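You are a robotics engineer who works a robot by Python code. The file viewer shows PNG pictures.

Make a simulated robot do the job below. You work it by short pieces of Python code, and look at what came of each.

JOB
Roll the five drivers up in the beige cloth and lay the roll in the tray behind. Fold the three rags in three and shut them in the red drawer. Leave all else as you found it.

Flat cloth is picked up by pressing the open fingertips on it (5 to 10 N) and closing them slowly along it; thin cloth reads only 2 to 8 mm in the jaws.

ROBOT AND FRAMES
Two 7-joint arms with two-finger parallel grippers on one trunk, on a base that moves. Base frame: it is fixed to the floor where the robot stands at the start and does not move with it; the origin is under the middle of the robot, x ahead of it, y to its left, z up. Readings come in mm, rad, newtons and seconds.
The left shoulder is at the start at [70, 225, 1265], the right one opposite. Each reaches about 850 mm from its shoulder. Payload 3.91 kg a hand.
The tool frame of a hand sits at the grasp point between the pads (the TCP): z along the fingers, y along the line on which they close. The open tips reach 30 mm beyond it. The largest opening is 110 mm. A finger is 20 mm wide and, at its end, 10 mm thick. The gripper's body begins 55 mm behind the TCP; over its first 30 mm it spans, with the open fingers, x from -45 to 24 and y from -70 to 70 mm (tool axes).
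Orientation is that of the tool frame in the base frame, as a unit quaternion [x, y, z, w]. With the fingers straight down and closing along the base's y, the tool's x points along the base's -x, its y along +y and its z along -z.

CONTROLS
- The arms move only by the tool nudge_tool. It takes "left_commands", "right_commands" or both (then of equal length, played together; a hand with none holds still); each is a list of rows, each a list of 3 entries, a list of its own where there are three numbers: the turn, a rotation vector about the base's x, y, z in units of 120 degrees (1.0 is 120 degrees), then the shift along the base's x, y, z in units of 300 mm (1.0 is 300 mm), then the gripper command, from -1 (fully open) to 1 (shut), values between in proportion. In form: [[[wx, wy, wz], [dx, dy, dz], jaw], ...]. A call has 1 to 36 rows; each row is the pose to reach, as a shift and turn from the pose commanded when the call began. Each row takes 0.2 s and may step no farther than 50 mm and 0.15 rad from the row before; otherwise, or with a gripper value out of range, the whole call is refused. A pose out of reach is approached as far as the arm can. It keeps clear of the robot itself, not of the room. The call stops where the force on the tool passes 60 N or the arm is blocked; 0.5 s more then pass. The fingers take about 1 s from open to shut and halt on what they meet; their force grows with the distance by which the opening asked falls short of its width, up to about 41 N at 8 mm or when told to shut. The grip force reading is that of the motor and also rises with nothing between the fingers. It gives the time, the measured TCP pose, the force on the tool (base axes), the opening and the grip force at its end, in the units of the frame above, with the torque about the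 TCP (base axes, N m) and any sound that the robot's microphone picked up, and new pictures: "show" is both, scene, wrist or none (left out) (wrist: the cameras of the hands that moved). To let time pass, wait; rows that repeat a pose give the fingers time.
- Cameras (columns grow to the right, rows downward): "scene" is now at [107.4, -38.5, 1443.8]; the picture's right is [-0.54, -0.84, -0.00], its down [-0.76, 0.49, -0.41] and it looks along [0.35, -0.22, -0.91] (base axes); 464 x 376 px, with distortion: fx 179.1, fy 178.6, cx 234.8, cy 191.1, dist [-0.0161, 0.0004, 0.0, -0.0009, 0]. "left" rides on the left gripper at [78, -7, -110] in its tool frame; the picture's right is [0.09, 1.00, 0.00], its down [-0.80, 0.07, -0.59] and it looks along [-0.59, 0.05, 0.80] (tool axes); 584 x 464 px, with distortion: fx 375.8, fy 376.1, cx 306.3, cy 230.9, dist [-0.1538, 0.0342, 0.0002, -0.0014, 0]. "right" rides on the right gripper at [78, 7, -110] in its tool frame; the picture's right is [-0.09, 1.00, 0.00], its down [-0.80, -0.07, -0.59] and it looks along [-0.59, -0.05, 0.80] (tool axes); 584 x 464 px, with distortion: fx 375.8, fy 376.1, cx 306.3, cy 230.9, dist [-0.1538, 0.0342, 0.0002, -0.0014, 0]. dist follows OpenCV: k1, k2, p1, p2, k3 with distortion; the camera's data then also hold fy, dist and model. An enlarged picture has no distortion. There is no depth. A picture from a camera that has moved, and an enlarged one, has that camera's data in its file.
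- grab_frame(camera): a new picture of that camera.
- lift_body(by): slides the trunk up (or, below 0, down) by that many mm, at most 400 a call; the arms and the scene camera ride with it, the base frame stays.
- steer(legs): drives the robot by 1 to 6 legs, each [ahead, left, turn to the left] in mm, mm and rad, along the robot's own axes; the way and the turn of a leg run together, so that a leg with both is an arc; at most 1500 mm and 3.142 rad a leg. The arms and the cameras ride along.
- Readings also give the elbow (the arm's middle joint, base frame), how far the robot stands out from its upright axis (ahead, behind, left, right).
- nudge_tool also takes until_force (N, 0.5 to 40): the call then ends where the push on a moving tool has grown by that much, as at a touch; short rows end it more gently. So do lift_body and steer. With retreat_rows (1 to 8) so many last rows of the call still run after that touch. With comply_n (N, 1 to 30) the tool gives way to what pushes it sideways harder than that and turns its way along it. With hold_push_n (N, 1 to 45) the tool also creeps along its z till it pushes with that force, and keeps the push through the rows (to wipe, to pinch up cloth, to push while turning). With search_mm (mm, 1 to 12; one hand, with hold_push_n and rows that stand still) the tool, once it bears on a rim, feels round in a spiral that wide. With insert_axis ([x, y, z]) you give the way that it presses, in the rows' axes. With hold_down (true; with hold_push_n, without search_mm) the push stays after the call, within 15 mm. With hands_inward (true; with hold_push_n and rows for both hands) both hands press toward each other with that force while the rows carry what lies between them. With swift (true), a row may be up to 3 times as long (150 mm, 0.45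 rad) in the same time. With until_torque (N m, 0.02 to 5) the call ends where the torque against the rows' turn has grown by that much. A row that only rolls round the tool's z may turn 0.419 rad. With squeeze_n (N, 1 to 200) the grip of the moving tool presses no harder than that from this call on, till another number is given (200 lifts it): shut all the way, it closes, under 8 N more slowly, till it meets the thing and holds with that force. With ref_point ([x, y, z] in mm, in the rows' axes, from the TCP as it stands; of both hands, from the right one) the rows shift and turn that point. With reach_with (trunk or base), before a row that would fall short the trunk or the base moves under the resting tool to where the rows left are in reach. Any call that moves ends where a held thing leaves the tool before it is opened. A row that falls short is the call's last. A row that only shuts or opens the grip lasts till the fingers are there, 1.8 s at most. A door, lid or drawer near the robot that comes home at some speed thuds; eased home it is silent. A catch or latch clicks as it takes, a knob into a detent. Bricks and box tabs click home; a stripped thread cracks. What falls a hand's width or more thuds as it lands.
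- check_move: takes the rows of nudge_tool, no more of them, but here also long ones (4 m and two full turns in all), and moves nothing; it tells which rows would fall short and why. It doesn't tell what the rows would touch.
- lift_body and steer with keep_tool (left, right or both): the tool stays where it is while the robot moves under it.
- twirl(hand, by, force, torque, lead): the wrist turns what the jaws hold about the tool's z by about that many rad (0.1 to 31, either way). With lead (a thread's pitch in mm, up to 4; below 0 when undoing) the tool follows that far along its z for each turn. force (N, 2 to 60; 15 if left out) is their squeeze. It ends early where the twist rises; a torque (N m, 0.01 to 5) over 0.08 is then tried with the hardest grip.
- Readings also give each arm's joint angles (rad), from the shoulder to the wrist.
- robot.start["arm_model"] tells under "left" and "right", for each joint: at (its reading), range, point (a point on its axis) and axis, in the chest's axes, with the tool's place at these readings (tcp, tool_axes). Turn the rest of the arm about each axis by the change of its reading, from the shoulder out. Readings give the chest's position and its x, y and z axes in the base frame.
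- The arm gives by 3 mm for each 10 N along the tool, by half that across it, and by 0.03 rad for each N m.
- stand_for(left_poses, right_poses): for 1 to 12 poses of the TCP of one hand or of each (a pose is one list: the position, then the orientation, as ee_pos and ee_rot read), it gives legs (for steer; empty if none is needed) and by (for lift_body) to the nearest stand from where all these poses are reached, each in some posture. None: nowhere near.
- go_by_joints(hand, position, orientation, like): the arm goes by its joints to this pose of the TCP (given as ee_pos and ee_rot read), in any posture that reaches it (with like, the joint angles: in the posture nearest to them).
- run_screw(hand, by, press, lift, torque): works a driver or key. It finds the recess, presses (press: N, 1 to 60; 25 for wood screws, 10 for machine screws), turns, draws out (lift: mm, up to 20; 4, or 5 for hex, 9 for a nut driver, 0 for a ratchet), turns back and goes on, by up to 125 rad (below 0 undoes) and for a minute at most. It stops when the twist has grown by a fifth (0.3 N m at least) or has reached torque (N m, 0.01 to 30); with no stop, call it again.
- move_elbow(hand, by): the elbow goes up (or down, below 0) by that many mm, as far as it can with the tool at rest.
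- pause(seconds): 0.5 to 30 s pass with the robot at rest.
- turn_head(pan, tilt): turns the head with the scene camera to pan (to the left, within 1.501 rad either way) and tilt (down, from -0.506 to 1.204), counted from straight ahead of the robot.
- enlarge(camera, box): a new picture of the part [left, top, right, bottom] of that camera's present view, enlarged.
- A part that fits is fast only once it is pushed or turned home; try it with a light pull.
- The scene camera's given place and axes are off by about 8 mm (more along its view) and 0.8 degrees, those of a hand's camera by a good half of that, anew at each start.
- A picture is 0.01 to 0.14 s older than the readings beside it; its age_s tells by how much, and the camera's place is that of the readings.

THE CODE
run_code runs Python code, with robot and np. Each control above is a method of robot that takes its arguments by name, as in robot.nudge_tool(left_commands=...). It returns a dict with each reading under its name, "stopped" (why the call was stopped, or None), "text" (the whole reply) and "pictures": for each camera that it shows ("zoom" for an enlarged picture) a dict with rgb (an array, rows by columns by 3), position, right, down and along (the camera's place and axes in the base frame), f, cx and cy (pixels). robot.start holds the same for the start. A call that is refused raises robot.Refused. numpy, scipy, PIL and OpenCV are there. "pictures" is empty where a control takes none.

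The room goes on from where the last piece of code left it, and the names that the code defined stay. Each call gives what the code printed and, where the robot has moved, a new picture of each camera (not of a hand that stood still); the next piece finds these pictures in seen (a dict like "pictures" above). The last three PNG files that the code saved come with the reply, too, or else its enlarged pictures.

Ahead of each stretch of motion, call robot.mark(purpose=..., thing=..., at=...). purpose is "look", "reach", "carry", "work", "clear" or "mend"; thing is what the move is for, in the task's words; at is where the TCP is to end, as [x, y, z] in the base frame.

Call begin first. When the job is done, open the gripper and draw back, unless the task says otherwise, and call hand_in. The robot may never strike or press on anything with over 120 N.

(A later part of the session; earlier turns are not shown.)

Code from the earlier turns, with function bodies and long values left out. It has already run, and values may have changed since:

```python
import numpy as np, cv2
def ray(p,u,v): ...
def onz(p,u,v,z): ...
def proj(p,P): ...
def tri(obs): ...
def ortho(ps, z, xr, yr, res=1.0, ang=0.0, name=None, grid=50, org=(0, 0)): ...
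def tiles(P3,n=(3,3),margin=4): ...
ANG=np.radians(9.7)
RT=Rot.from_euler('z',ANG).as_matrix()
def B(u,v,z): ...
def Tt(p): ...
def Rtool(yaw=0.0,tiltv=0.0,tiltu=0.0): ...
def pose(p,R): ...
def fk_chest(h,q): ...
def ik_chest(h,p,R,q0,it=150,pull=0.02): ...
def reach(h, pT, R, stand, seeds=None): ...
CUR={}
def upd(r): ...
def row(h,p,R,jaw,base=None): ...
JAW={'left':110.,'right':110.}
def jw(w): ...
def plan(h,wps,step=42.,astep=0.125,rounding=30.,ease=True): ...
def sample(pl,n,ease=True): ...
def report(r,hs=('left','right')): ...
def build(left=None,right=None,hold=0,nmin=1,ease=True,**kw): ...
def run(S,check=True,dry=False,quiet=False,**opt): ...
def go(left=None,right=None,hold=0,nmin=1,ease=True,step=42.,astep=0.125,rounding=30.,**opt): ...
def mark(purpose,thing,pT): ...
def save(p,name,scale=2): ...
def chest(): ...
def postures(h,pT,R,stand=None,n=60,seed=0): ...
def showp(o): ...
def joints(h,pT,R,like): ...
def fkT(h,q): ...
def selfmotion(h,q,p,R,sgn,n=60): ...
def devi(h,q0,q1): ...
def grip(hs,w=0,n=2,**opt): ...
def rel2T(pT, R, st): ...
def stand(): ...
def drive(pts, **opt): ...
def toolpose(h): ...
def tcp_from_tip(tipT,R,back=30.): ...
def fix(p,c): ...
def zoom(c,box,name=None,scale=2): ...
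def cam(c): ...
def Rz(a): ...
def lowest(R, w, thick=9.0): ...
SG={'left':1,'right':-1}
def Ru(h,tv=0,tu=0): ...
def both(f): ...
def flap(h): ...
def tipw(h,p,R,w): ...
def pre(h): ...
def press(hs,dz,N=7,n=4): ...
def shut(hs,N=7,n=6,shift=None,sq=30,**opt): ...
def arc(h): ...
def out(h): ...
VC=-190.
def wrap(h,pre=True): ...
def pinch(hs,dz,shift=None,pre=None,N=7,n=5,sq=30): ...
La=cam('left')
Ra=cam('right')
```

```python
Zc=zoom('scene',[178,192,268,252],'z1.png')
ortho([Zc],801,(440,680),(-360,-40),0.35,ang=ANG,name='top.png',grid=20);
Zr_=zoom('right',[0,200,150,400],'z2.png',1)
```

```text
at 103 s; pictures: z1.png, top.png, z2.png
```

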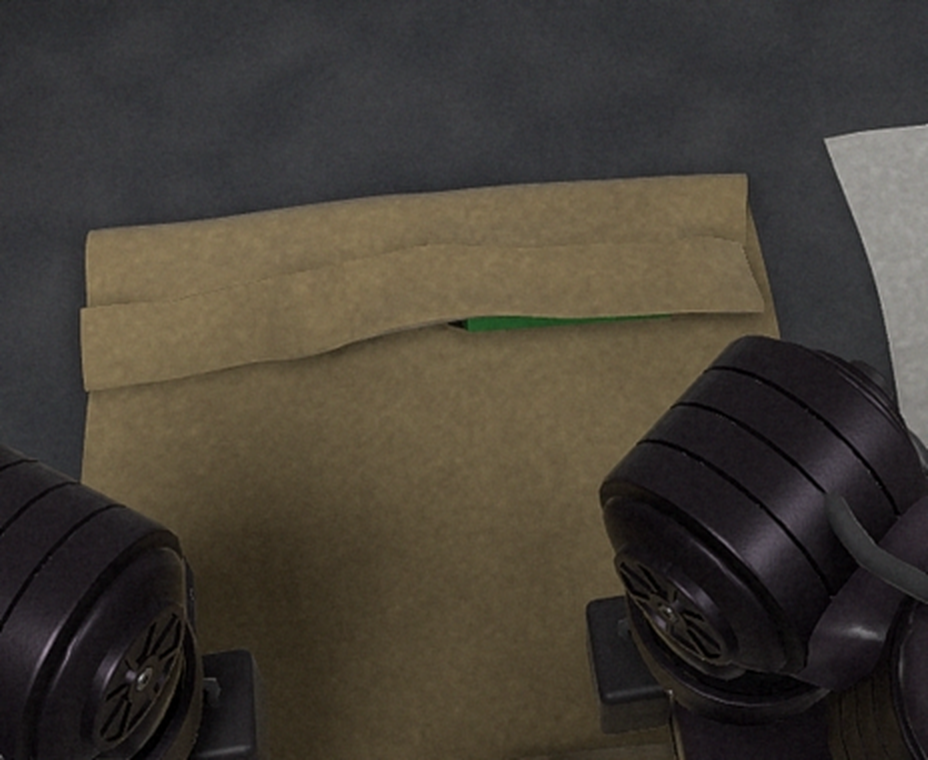

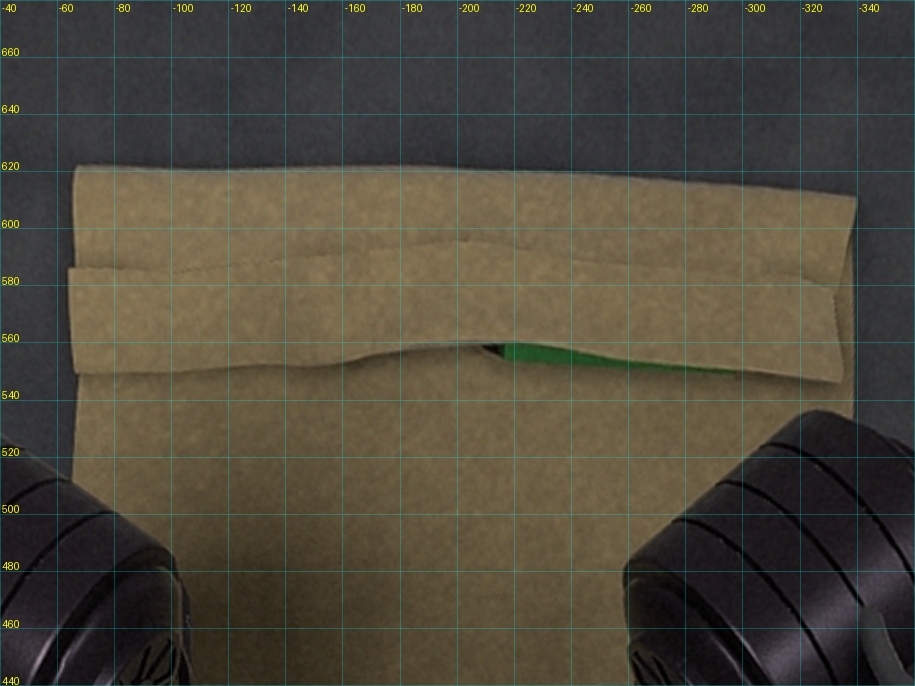

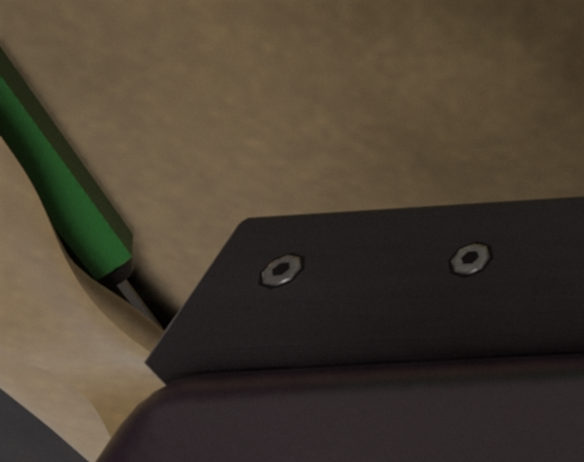

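```python
def wrap(h):
    e=0 if h=='right' else 5
    W=[((398,-190,845),14,93),((445,-192,890),26,90),((520,-195,920),30,89),((595+e,-198,912),28,89),((655+e,-200,870),18,89),((684+e,-200,830),8,89),((688+e,-200,815),5,89)]
    return [tipw(h,(p[0],p[1]+SG[h]*s,p[2]),Ru(h,t),0) for p,t,s in W]
mark('work','wind the beige cloth round the drivers',(686,-289,845))
r=go(**both(wrap),step=26,astep=0.09,rounding=15)
Zc=zoom('scene',[170,170,275,250],'z1.png')
```

```text
t=107.3 stopped=None
 left T=[ 689.4 -111.2  842.1] F=[-0.6 -0.4 -0.6] w=8.0 gf=23.4 q=[ 0.55 -0.1  -0.2   1.1  -0.35 -1.57 -1.01]
 right T=[ 685.  -289.9  841.6] F=[-0.1 -0.2 -0.5] w=2.4 gf=24.9 q=[ 0.53 -0.1  -0.19  1.14 -0.35 -1.59 -1.  ]
  | left joints allow a turn about the tool's z of: [4.189, -2.443]
  | right joints allow a turn about the tool's z of: [2.443, -4.189]
at 107 s; pictures: scene, right, left, z1.png
```

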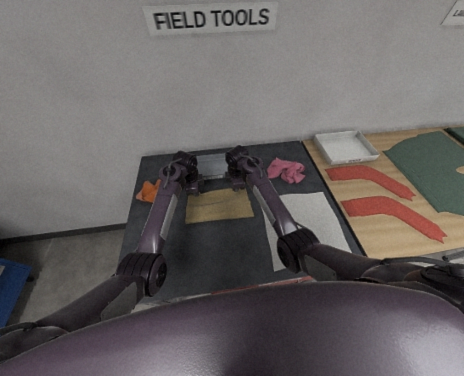

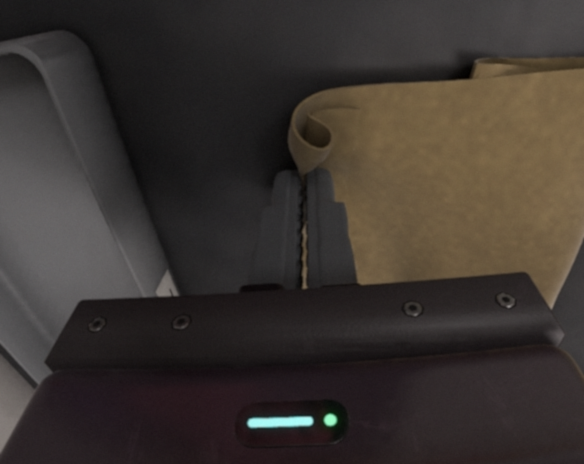

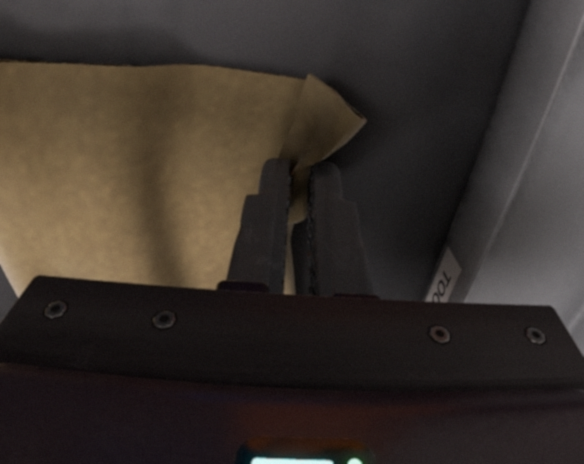

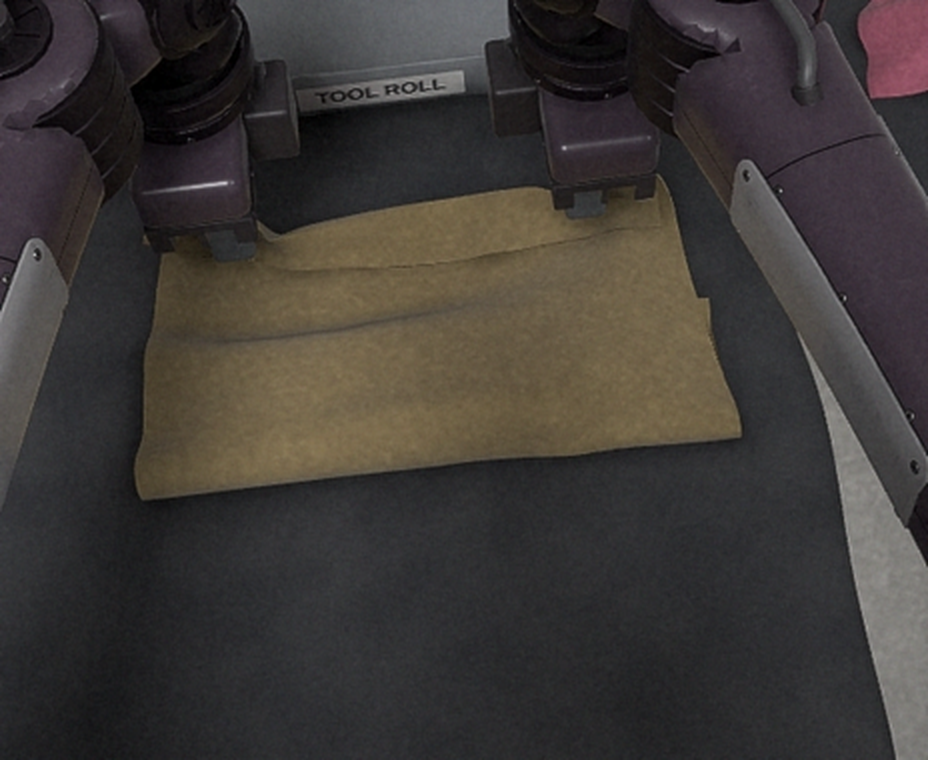

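```python
ortho([Zc],808,(480,780),(-380,-20),0.4,ang=ANG,name='top.png',grid=20);
La=cam('left');Ra=cam('right')
ortho([La],808,(500,740),(-260,-40),0.3,ang=ANG,name='top2.png',grid=20);
ortho([Ra],808,(500,740),(-380,-160),0.3,ang=ANG,name='top3.png',grid=20);
```

```text
at 107 s; pictures: top.png, top2.png, top3.png
```

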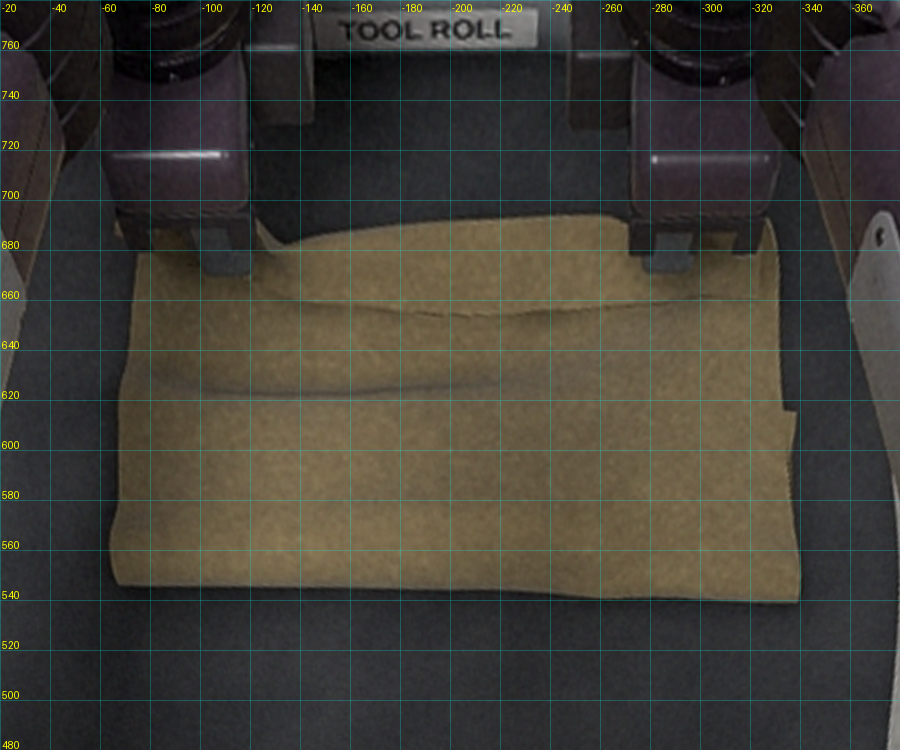

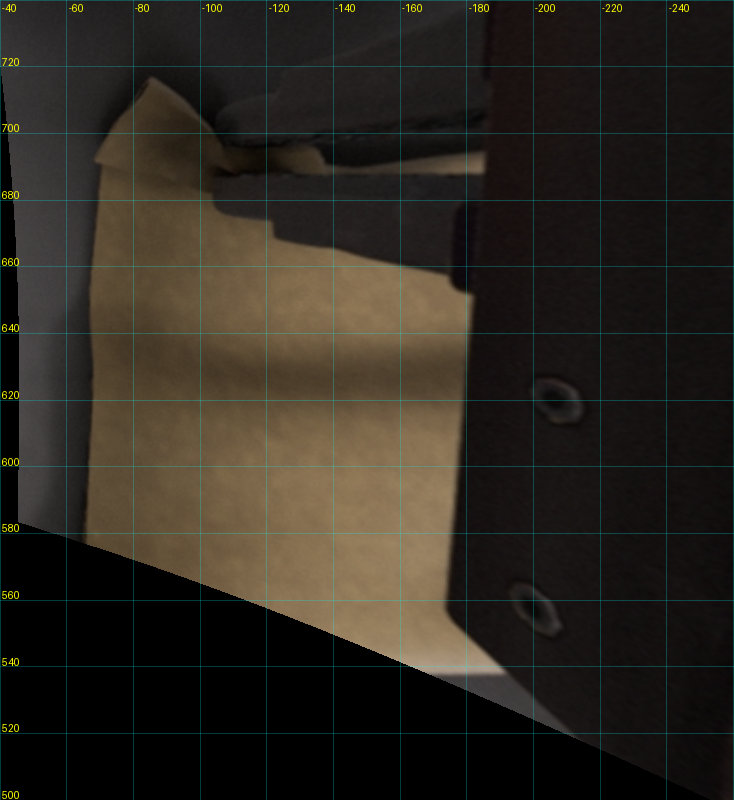

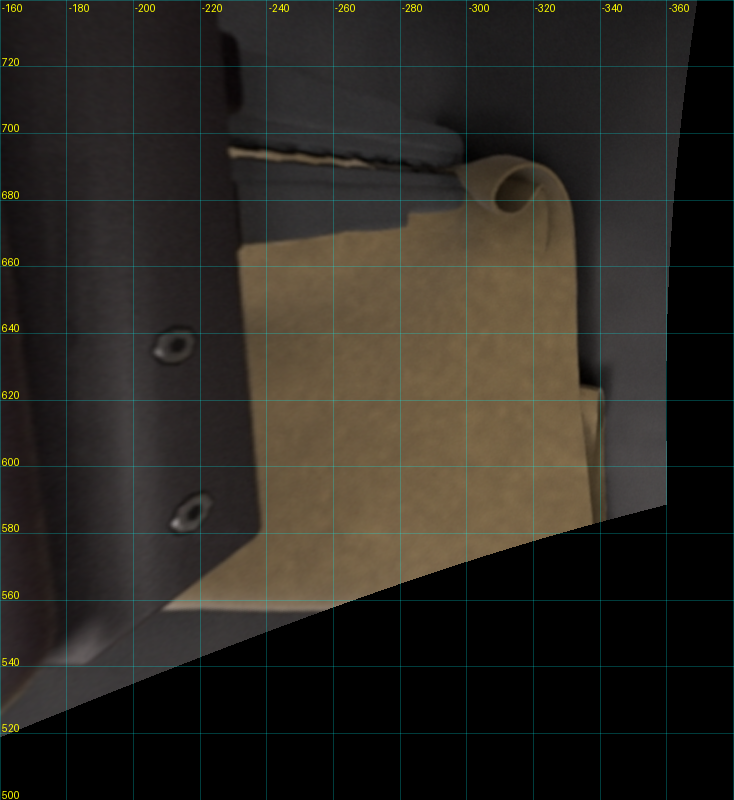

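```python
r=go(left=[tipw('left',(716,-111,822),Ru('left',5),0)],right=[tipw('right',(703,-289,822),Ru('right',5),0)],step=8)
Zc=zoom('scene',[170,170,275,250],'z1.png')
ortho([Zc],808,(480,780),(-380,-20),0.4,ang=ANG,name='top.png',grid=20);
```

```text
t=108.7 stopped=None
 left T=[ 713.2 -110.9  848.5] F=[ 0.2 -0.  -1.7] w=8.0 gf=24.1 q=[ 0.65 -0.11 -0.19  0.98 -0.34 -1.54 -1.03]
 right T=[ 700.5 -289.8  848.7] F=[-0.9 -0.3 -1.4] w=2.4 gf=25.4 q=[ 0.59 -0.1  -0.18  1.07 -0.34 -1.58 -1.01]
  | left joints allow a turn about the tool's z of: [4.189, -2.269]
  | right joints allow a turn about the tool's z of: [2.443, -4.189]
at 109 s; pictures: scene, right, left, z1.png, top.png
```

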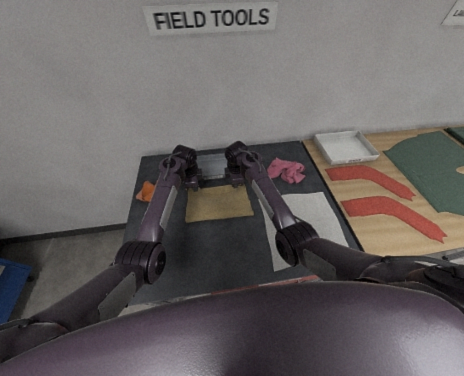

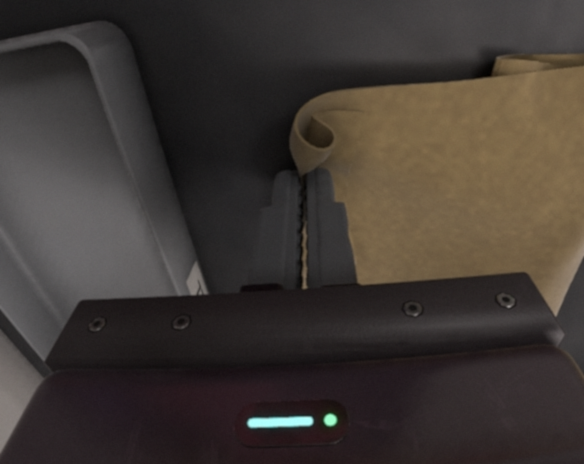

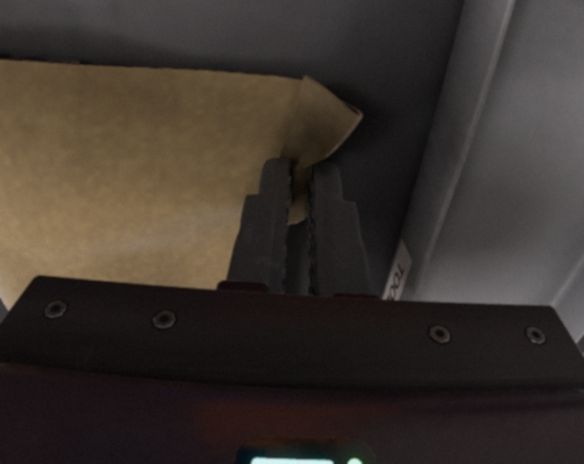

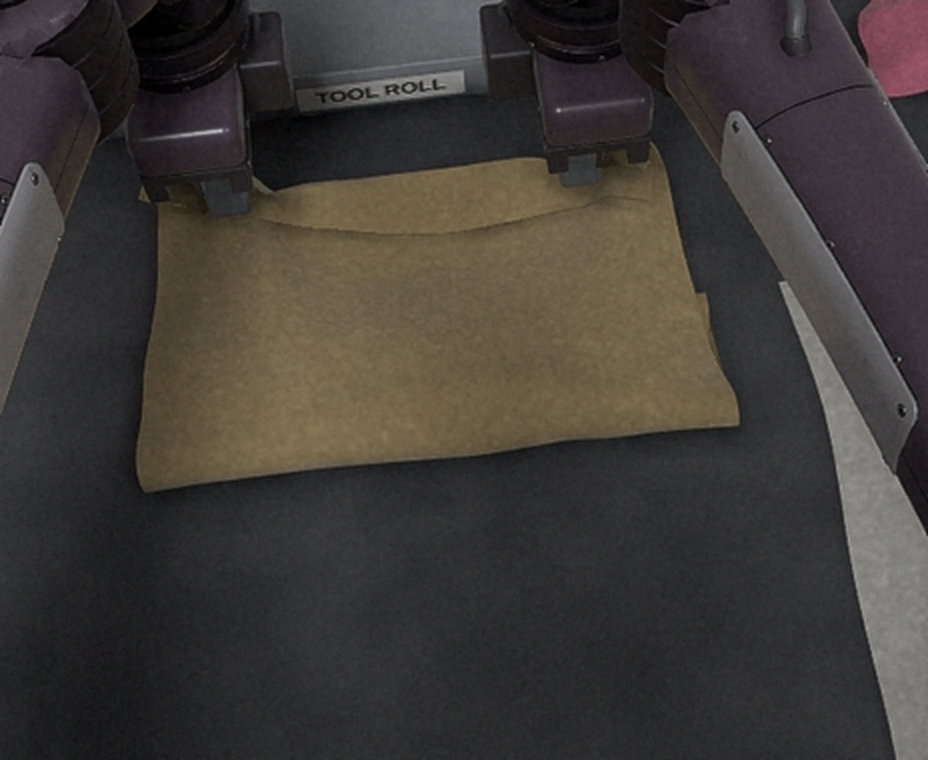

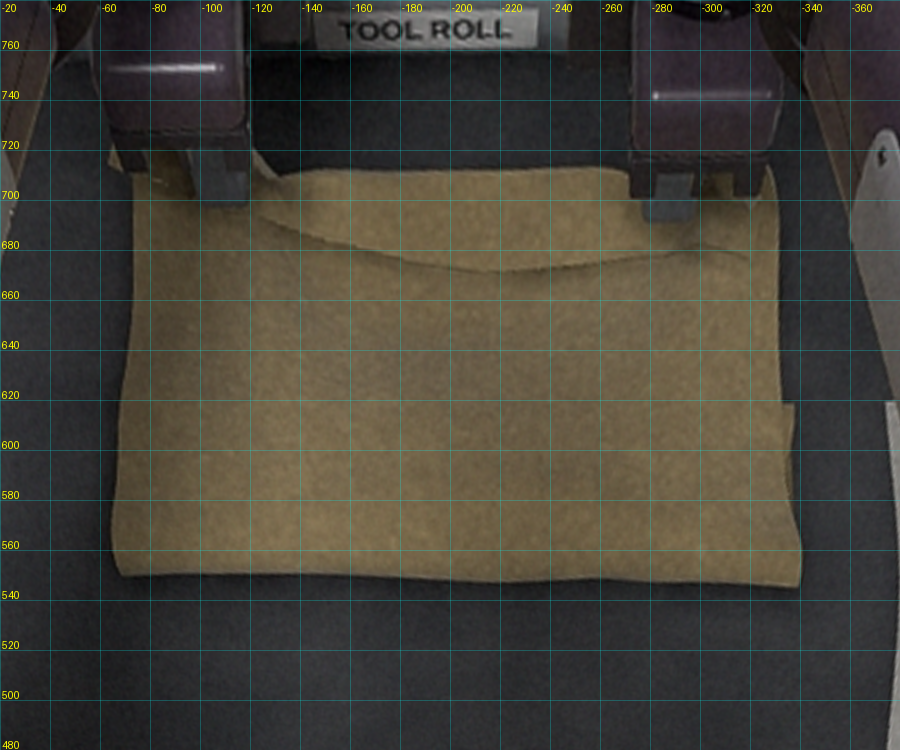

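```python
mark('clear','the end of the beige cloth',(586,-265,880))
S={}
for h,u0,v in(('left',716,-111),('right',703,-289)):
    R=Ru(h,5)
    S[h]=[(B(*tcp_from_tip((u0+du,v,z),R)),R,w) for du,z,w in((2,818,16),(4,814,16),(6,812,16),(14,812,16),(22,814,16),(22,835,16),(15,858,20))]
r=run(S,quiet=True)
r=go(**both(lambda h:[tipw(h,(590,-202+SG[h]*68,862),Ru(h,0),90)]),step=35)
Zc=zoom('scene',[170,170,275,250],'z1.png')
La=cam('left');Ra=cam('right')
ortho([La],808,(500,780),(-260,-40),0.35,ang=ANG,name='top2.png',grid=20);
ortho([Ra],808,(500,780),(-380,-160),0.35,ang=ANG,name='top3.png',grid=20);
```

```text
t=113.2 stopped=None
 left T=[ 589.8 -133.9  888.8] F=[1.5 1.4 1.7] w=89.6 gf=0.2 q=[ 0.29 -0.13 -0.3   1.58 -0.11 -1.89 -1.16]
 right T=[ 590.2 -271.   888.3] F=[-1.1 -1.4 -1.4] w=90.0 gf=0.1 q=[ 0.28 -0.14 -0.26  1.58 -0.17 -1.9  -1.11]
  | left joints allow a turn about the tool's z of: [0.175, -0.524]
  | right joints allow a turn about the tool's z of: [0.524, 0.0]
at 113 s; pictures: scene, right, left, z1.png, top2.png, top3.png
```

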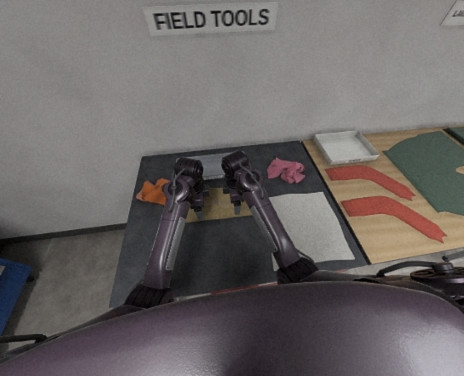

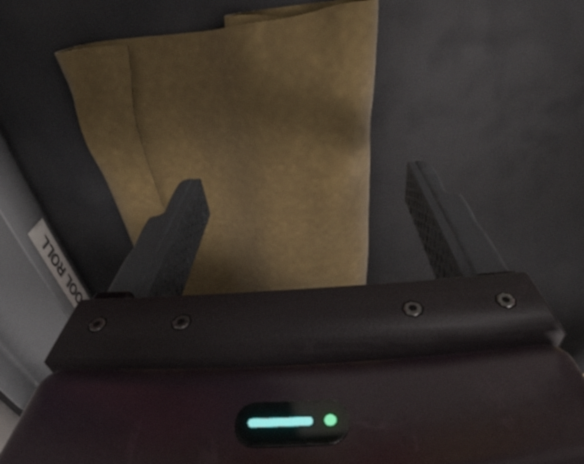

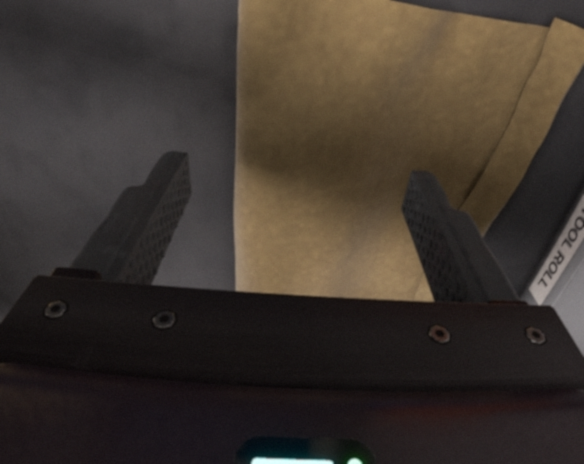

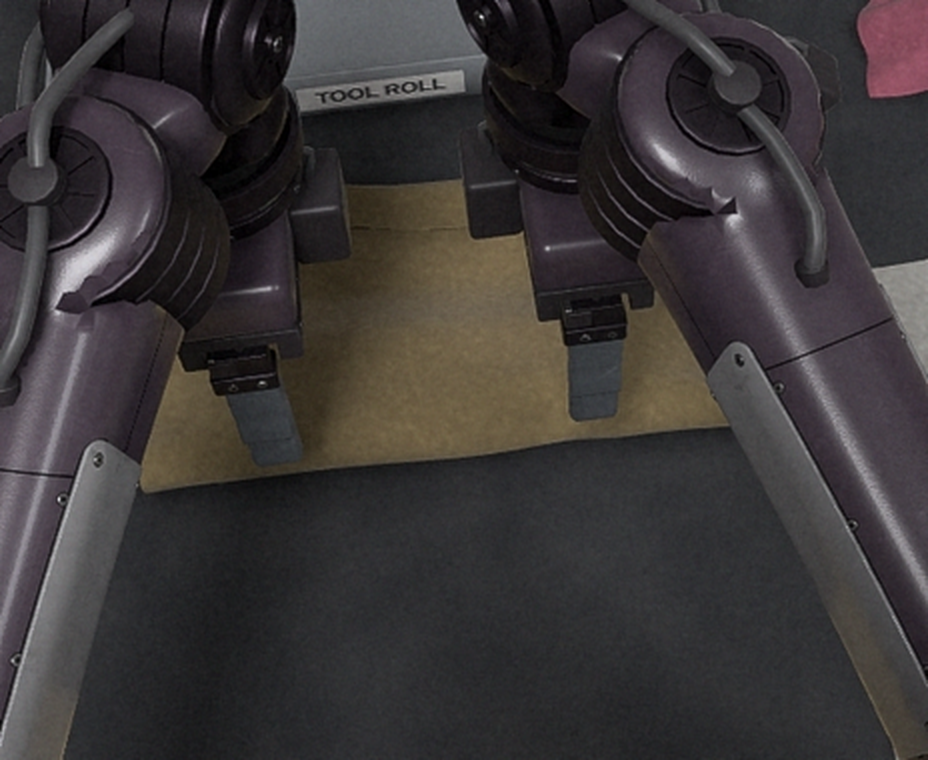

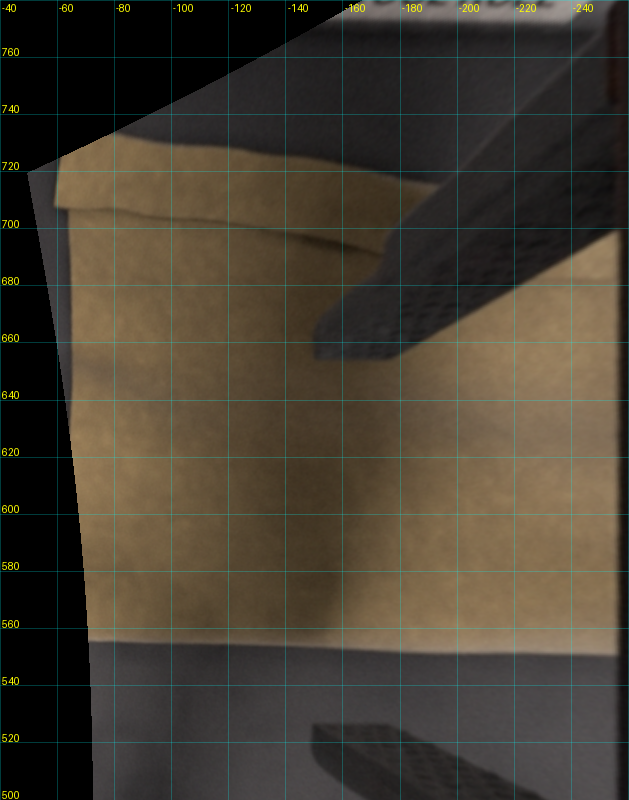

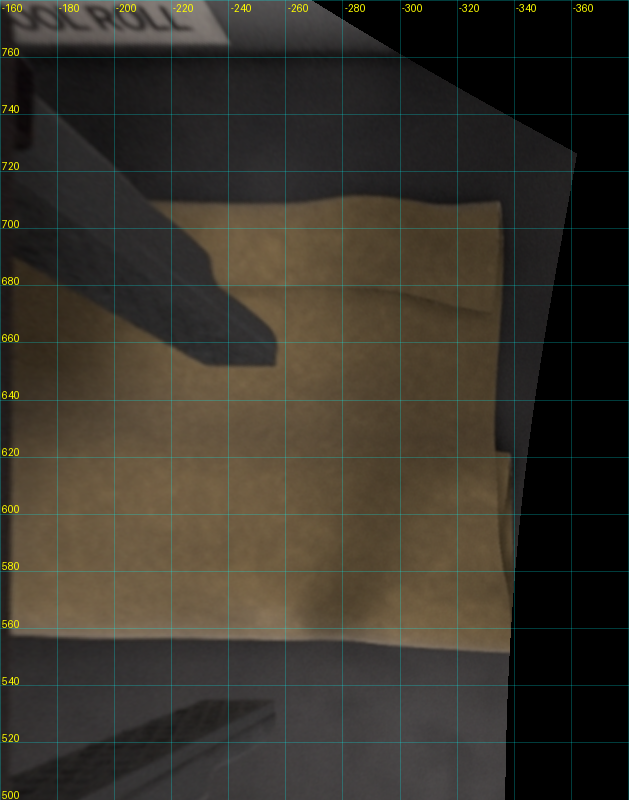

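```python
VC=-202.
mark('reach','the wrapped bundle of drivers',(589,-270,834))
r=go(**both(lambda h:[tipw(h,(589,VC+SG[h]*68,804.5),Ru(h,0),90)]),step=20,quiet=True); report(r)
S={h:[(CUR[h][0],CUR[h][1],w) for w in (80,70,60,50,40,25,0)] for h in SG}
mark('work','squeeze the bundle of drivers',(589,-270,834))
r=run(S,check=False,squeeze_n=14)
Zc=zoom('scene',[170,170,275,250],'z1.png')
```

```text
t=114.4 stopped=None
 left T=[ 588.4 -133.8  831.5] F=[ 1.4 -0.   1.7] w=89.6 gf=0.0 q=[ 0.26 -0.1  -0.31  1.46 -0.12 -1.74 -1.14]
 right T=[ 588.9 -270.7  831.7] F=[ 0.1 -0.   0.2] w=90.0 gf=0.3 q=[ 0.25 -0.11 -0.28  1.47 -0.17 -1.74 -1.09]
  | left joints allow a turn about the tool's z of: [0.873, -0.873]
  | right joints allow a turn about the tool's z of: [0.698, -0.698]
t=120.6 stopped=None
 left T=[ 588.4 -133.7  831.7] F=[2.7 0.4 3.8] w=22.4 gf=12.4 q=[ 0.26 -0.1  -0.31  1.46 -0.12 -1.74 -1.14]
 right T=[ 588.5 -270.8  831.5] F=[ 0.  -0.4  1. ] w=34.8 gf=11.7 q=[ 0.25 -0.11 -0.28  1.47 -0.18 -1.74 -1.09]
  | left joints allow a turn about the tool's z of: [0.873, -0.873]
  | right joints allow a turn about the tool's z of: [0.698, -0.698]
at 121 s; pictures: scene, right, left, z1.png
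```

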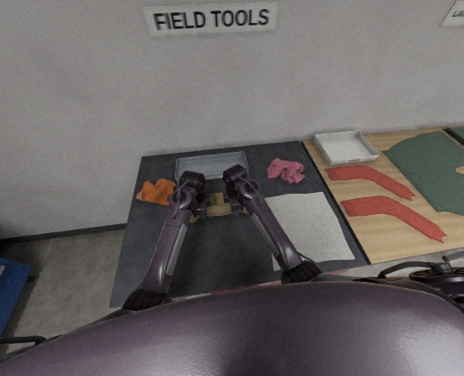

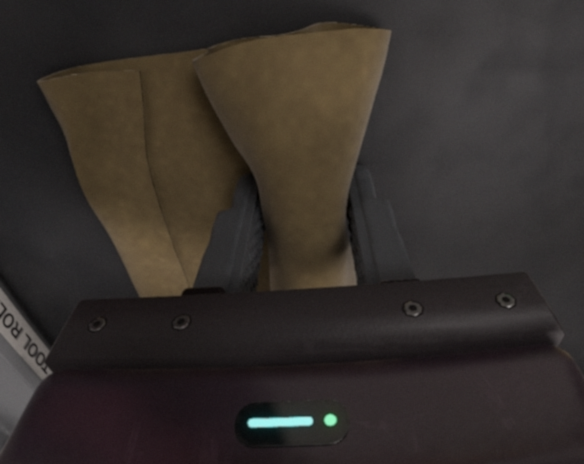

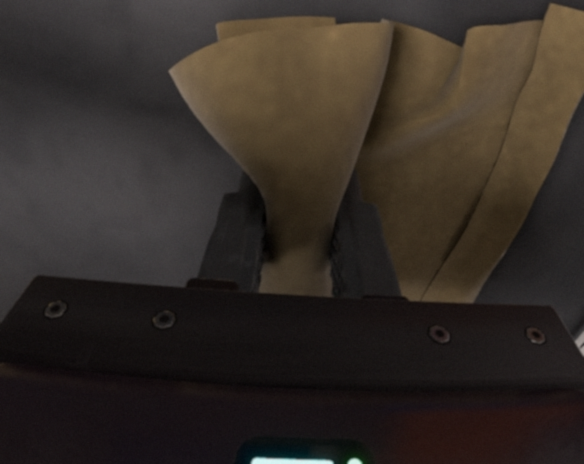

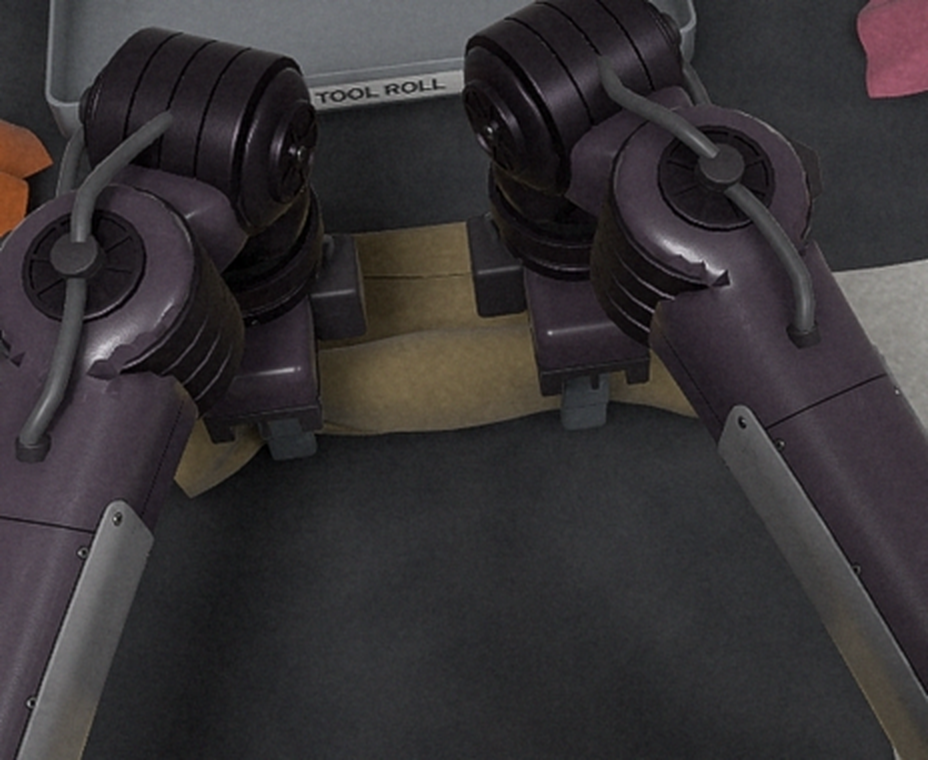

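```python
def roll(h,W): return [tipw(h,(u,VC+SG[h]*68,z),Ru(h,t),0) for u,z,t in W]
mark('work','turn the roll on and lift it over its end',(600,-270,945))
r=go(**both(lambda h:roll(h,[(592,830,5),(610,880,20),(630,930,35)])),step=25,astep=0.09,rounding=10)
Zc=zoom('scene',[170,150,275,240],'z1.png')
```

```text
t=122.9 stopped=stopped in row 8 (right hand): the held thing left the tool; the commanded pose is now the measured one
 left T=[ 610.3 -133.7  944.2] F=[ 0.9  1.4 -1.8] w=19.6 gf=12.1 q=[ 0.24  0.23 -0.59  1.92 -0.07 -1.51 -0.88]
 right T=[ 610.9 -270.8  943.9] F=[-0.9  0.7 -0.8] w=16.8 gf=0.1 q=[ 0.24  0.23 -0.57  1.92 -0.13 -1.52 -0.82]
  | left joints allow a turn about the tool's z of: [3.316, -5.236]
  | right joints allow a turn about the tool's z of: [5.061, -3.316]
  | stopped in row 8 (right hand): the held thing left the tool; the commanded pose is now the measured one
at 123 s; pictures: scene, right, left, z1.png
```

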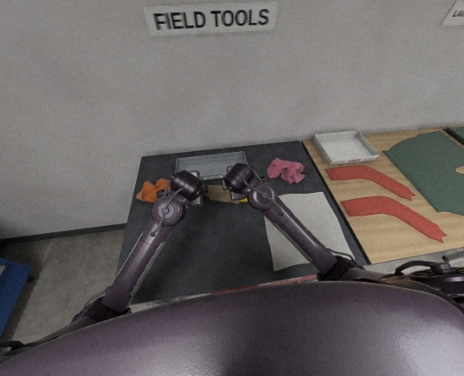

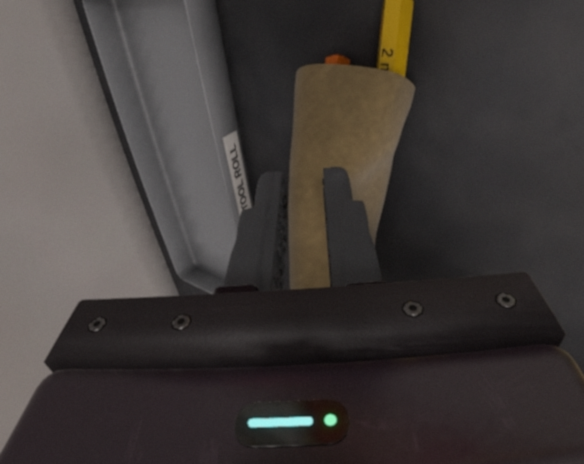

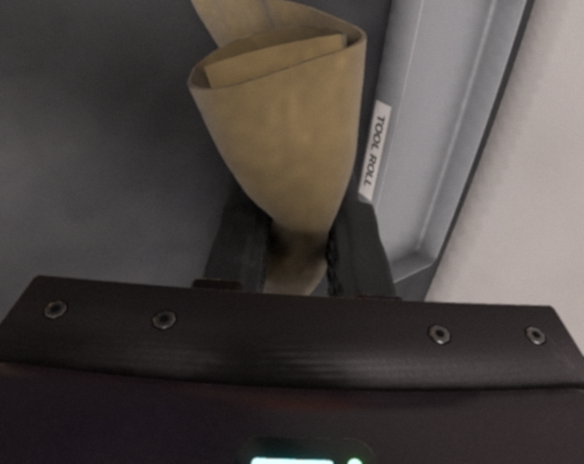

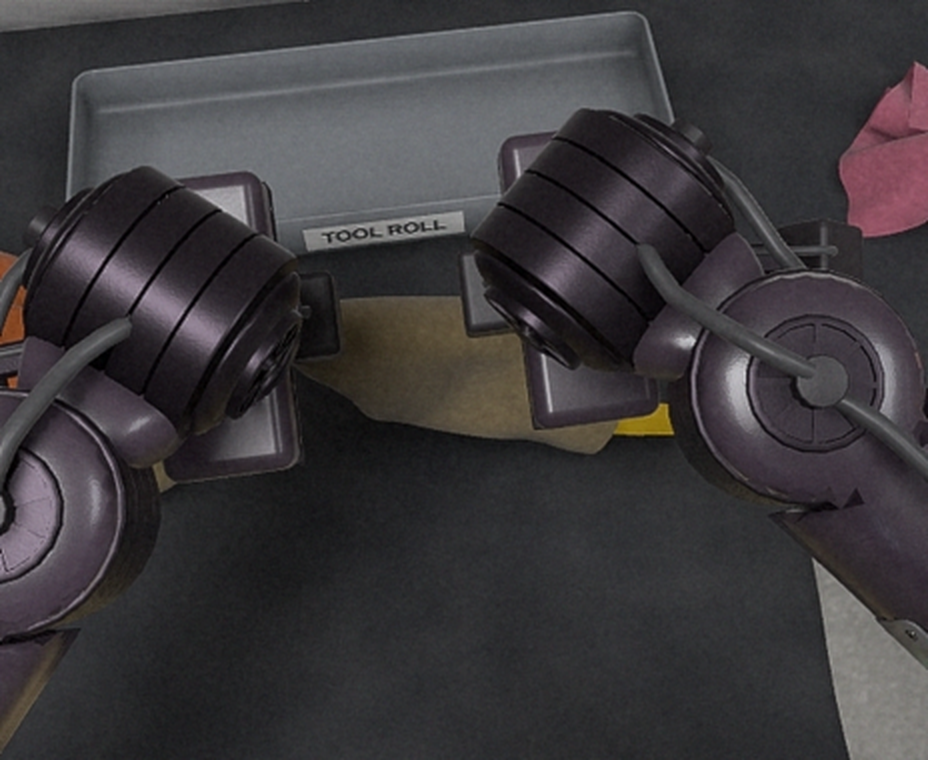

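```python
La=cam('left');Ra=cam('right')
ortho([Ra],810,(500,780),(-440,-160),0.35,ang=ANG,name='top3.png',grid=20);
Zr_=zoom('right',[250,0,470,170],'z2.png',1.5 and 2);Zl_=zoom('left',[150,0,450,290],'z1.png',2)
```

```text
at 125 s; pictures: top3.png, z2.png, z1.png
```

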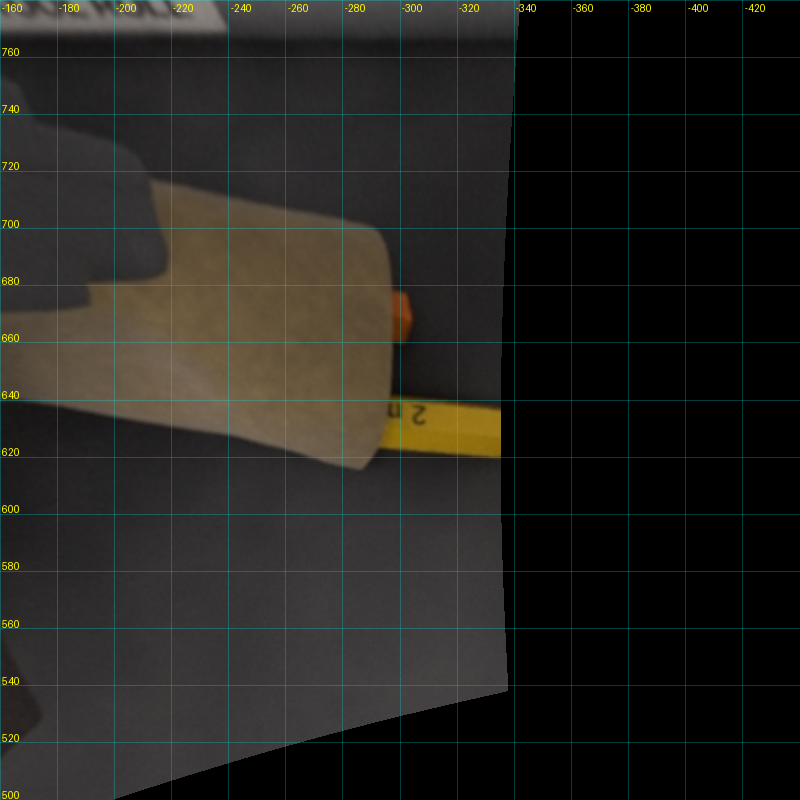

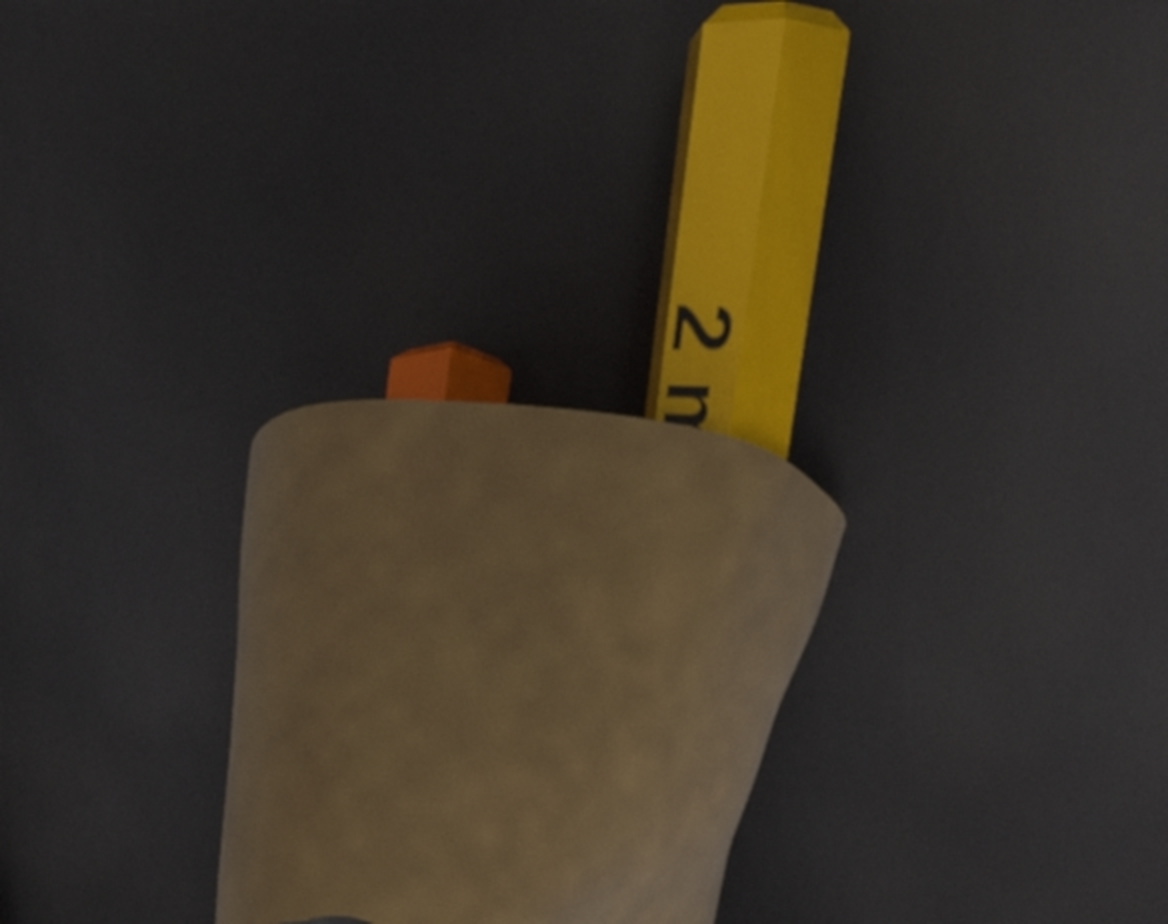

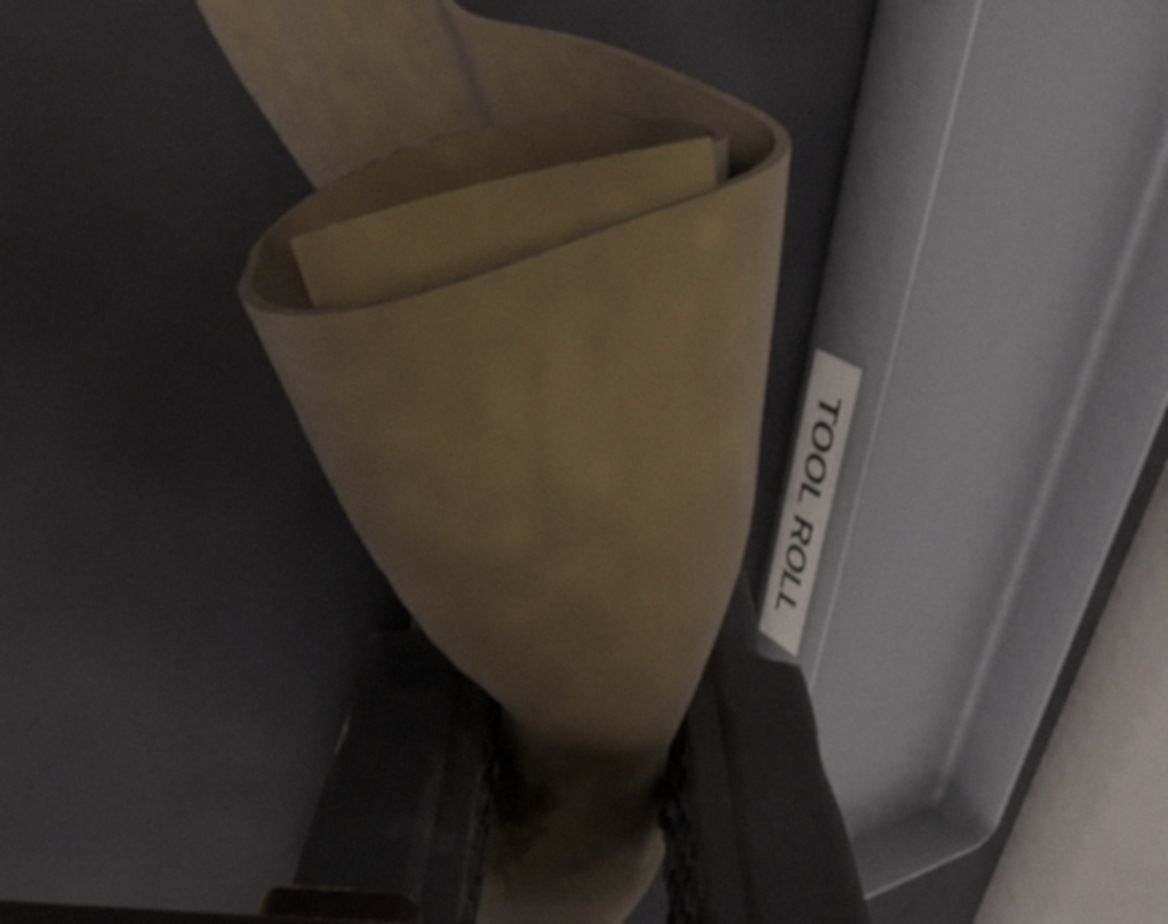

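```python
JAW['right']=0
mark('mend','lay the roll down again',(650,-134,838))
r=go(left=[tipw('left',(640,-134,880),Ru('left',35),0),tipw('left',(662,-134,835),Ru('left',35),0),tipw('left',(672,-134,816),Ru('left',35),0)],
     right=[tipw('right',(625,-330,930),Ru('right',25),20),tipw('right',(640,-420,900),Ru('right',12,15),30)],step=16,rounding=10)
Zc=zoom('scene',[170,150,275,240],'z1.png')
Zr_=zoom('right',[150,0,450,290],'z2.png',2)
```

```text
t=128.8 stopped=None
 left T=[ 653.9 -134.6  841.4] F=[0.7 1.1 1.5] w=19.6 gf=11.5 q=[ 0.32  0.27 -0.73  1.57 -0.   -1.17 -0.81]
 right T=[ 632.9 -426.9  928.5] F=[-1.1  0.3 -2.4] w=29.2 gf=0.0 q=[ 0.31 -0.17  0.2   1.72  0.29 -1.82 -1.98]
  | left joints allow a turn about the tool's z of: [4.363, -1.571]
  | right joints allow a turn about the tool's z of: [1.396, 0.0]
at 129 s; pictures: scene, right, left, z1.png, z2.png
```

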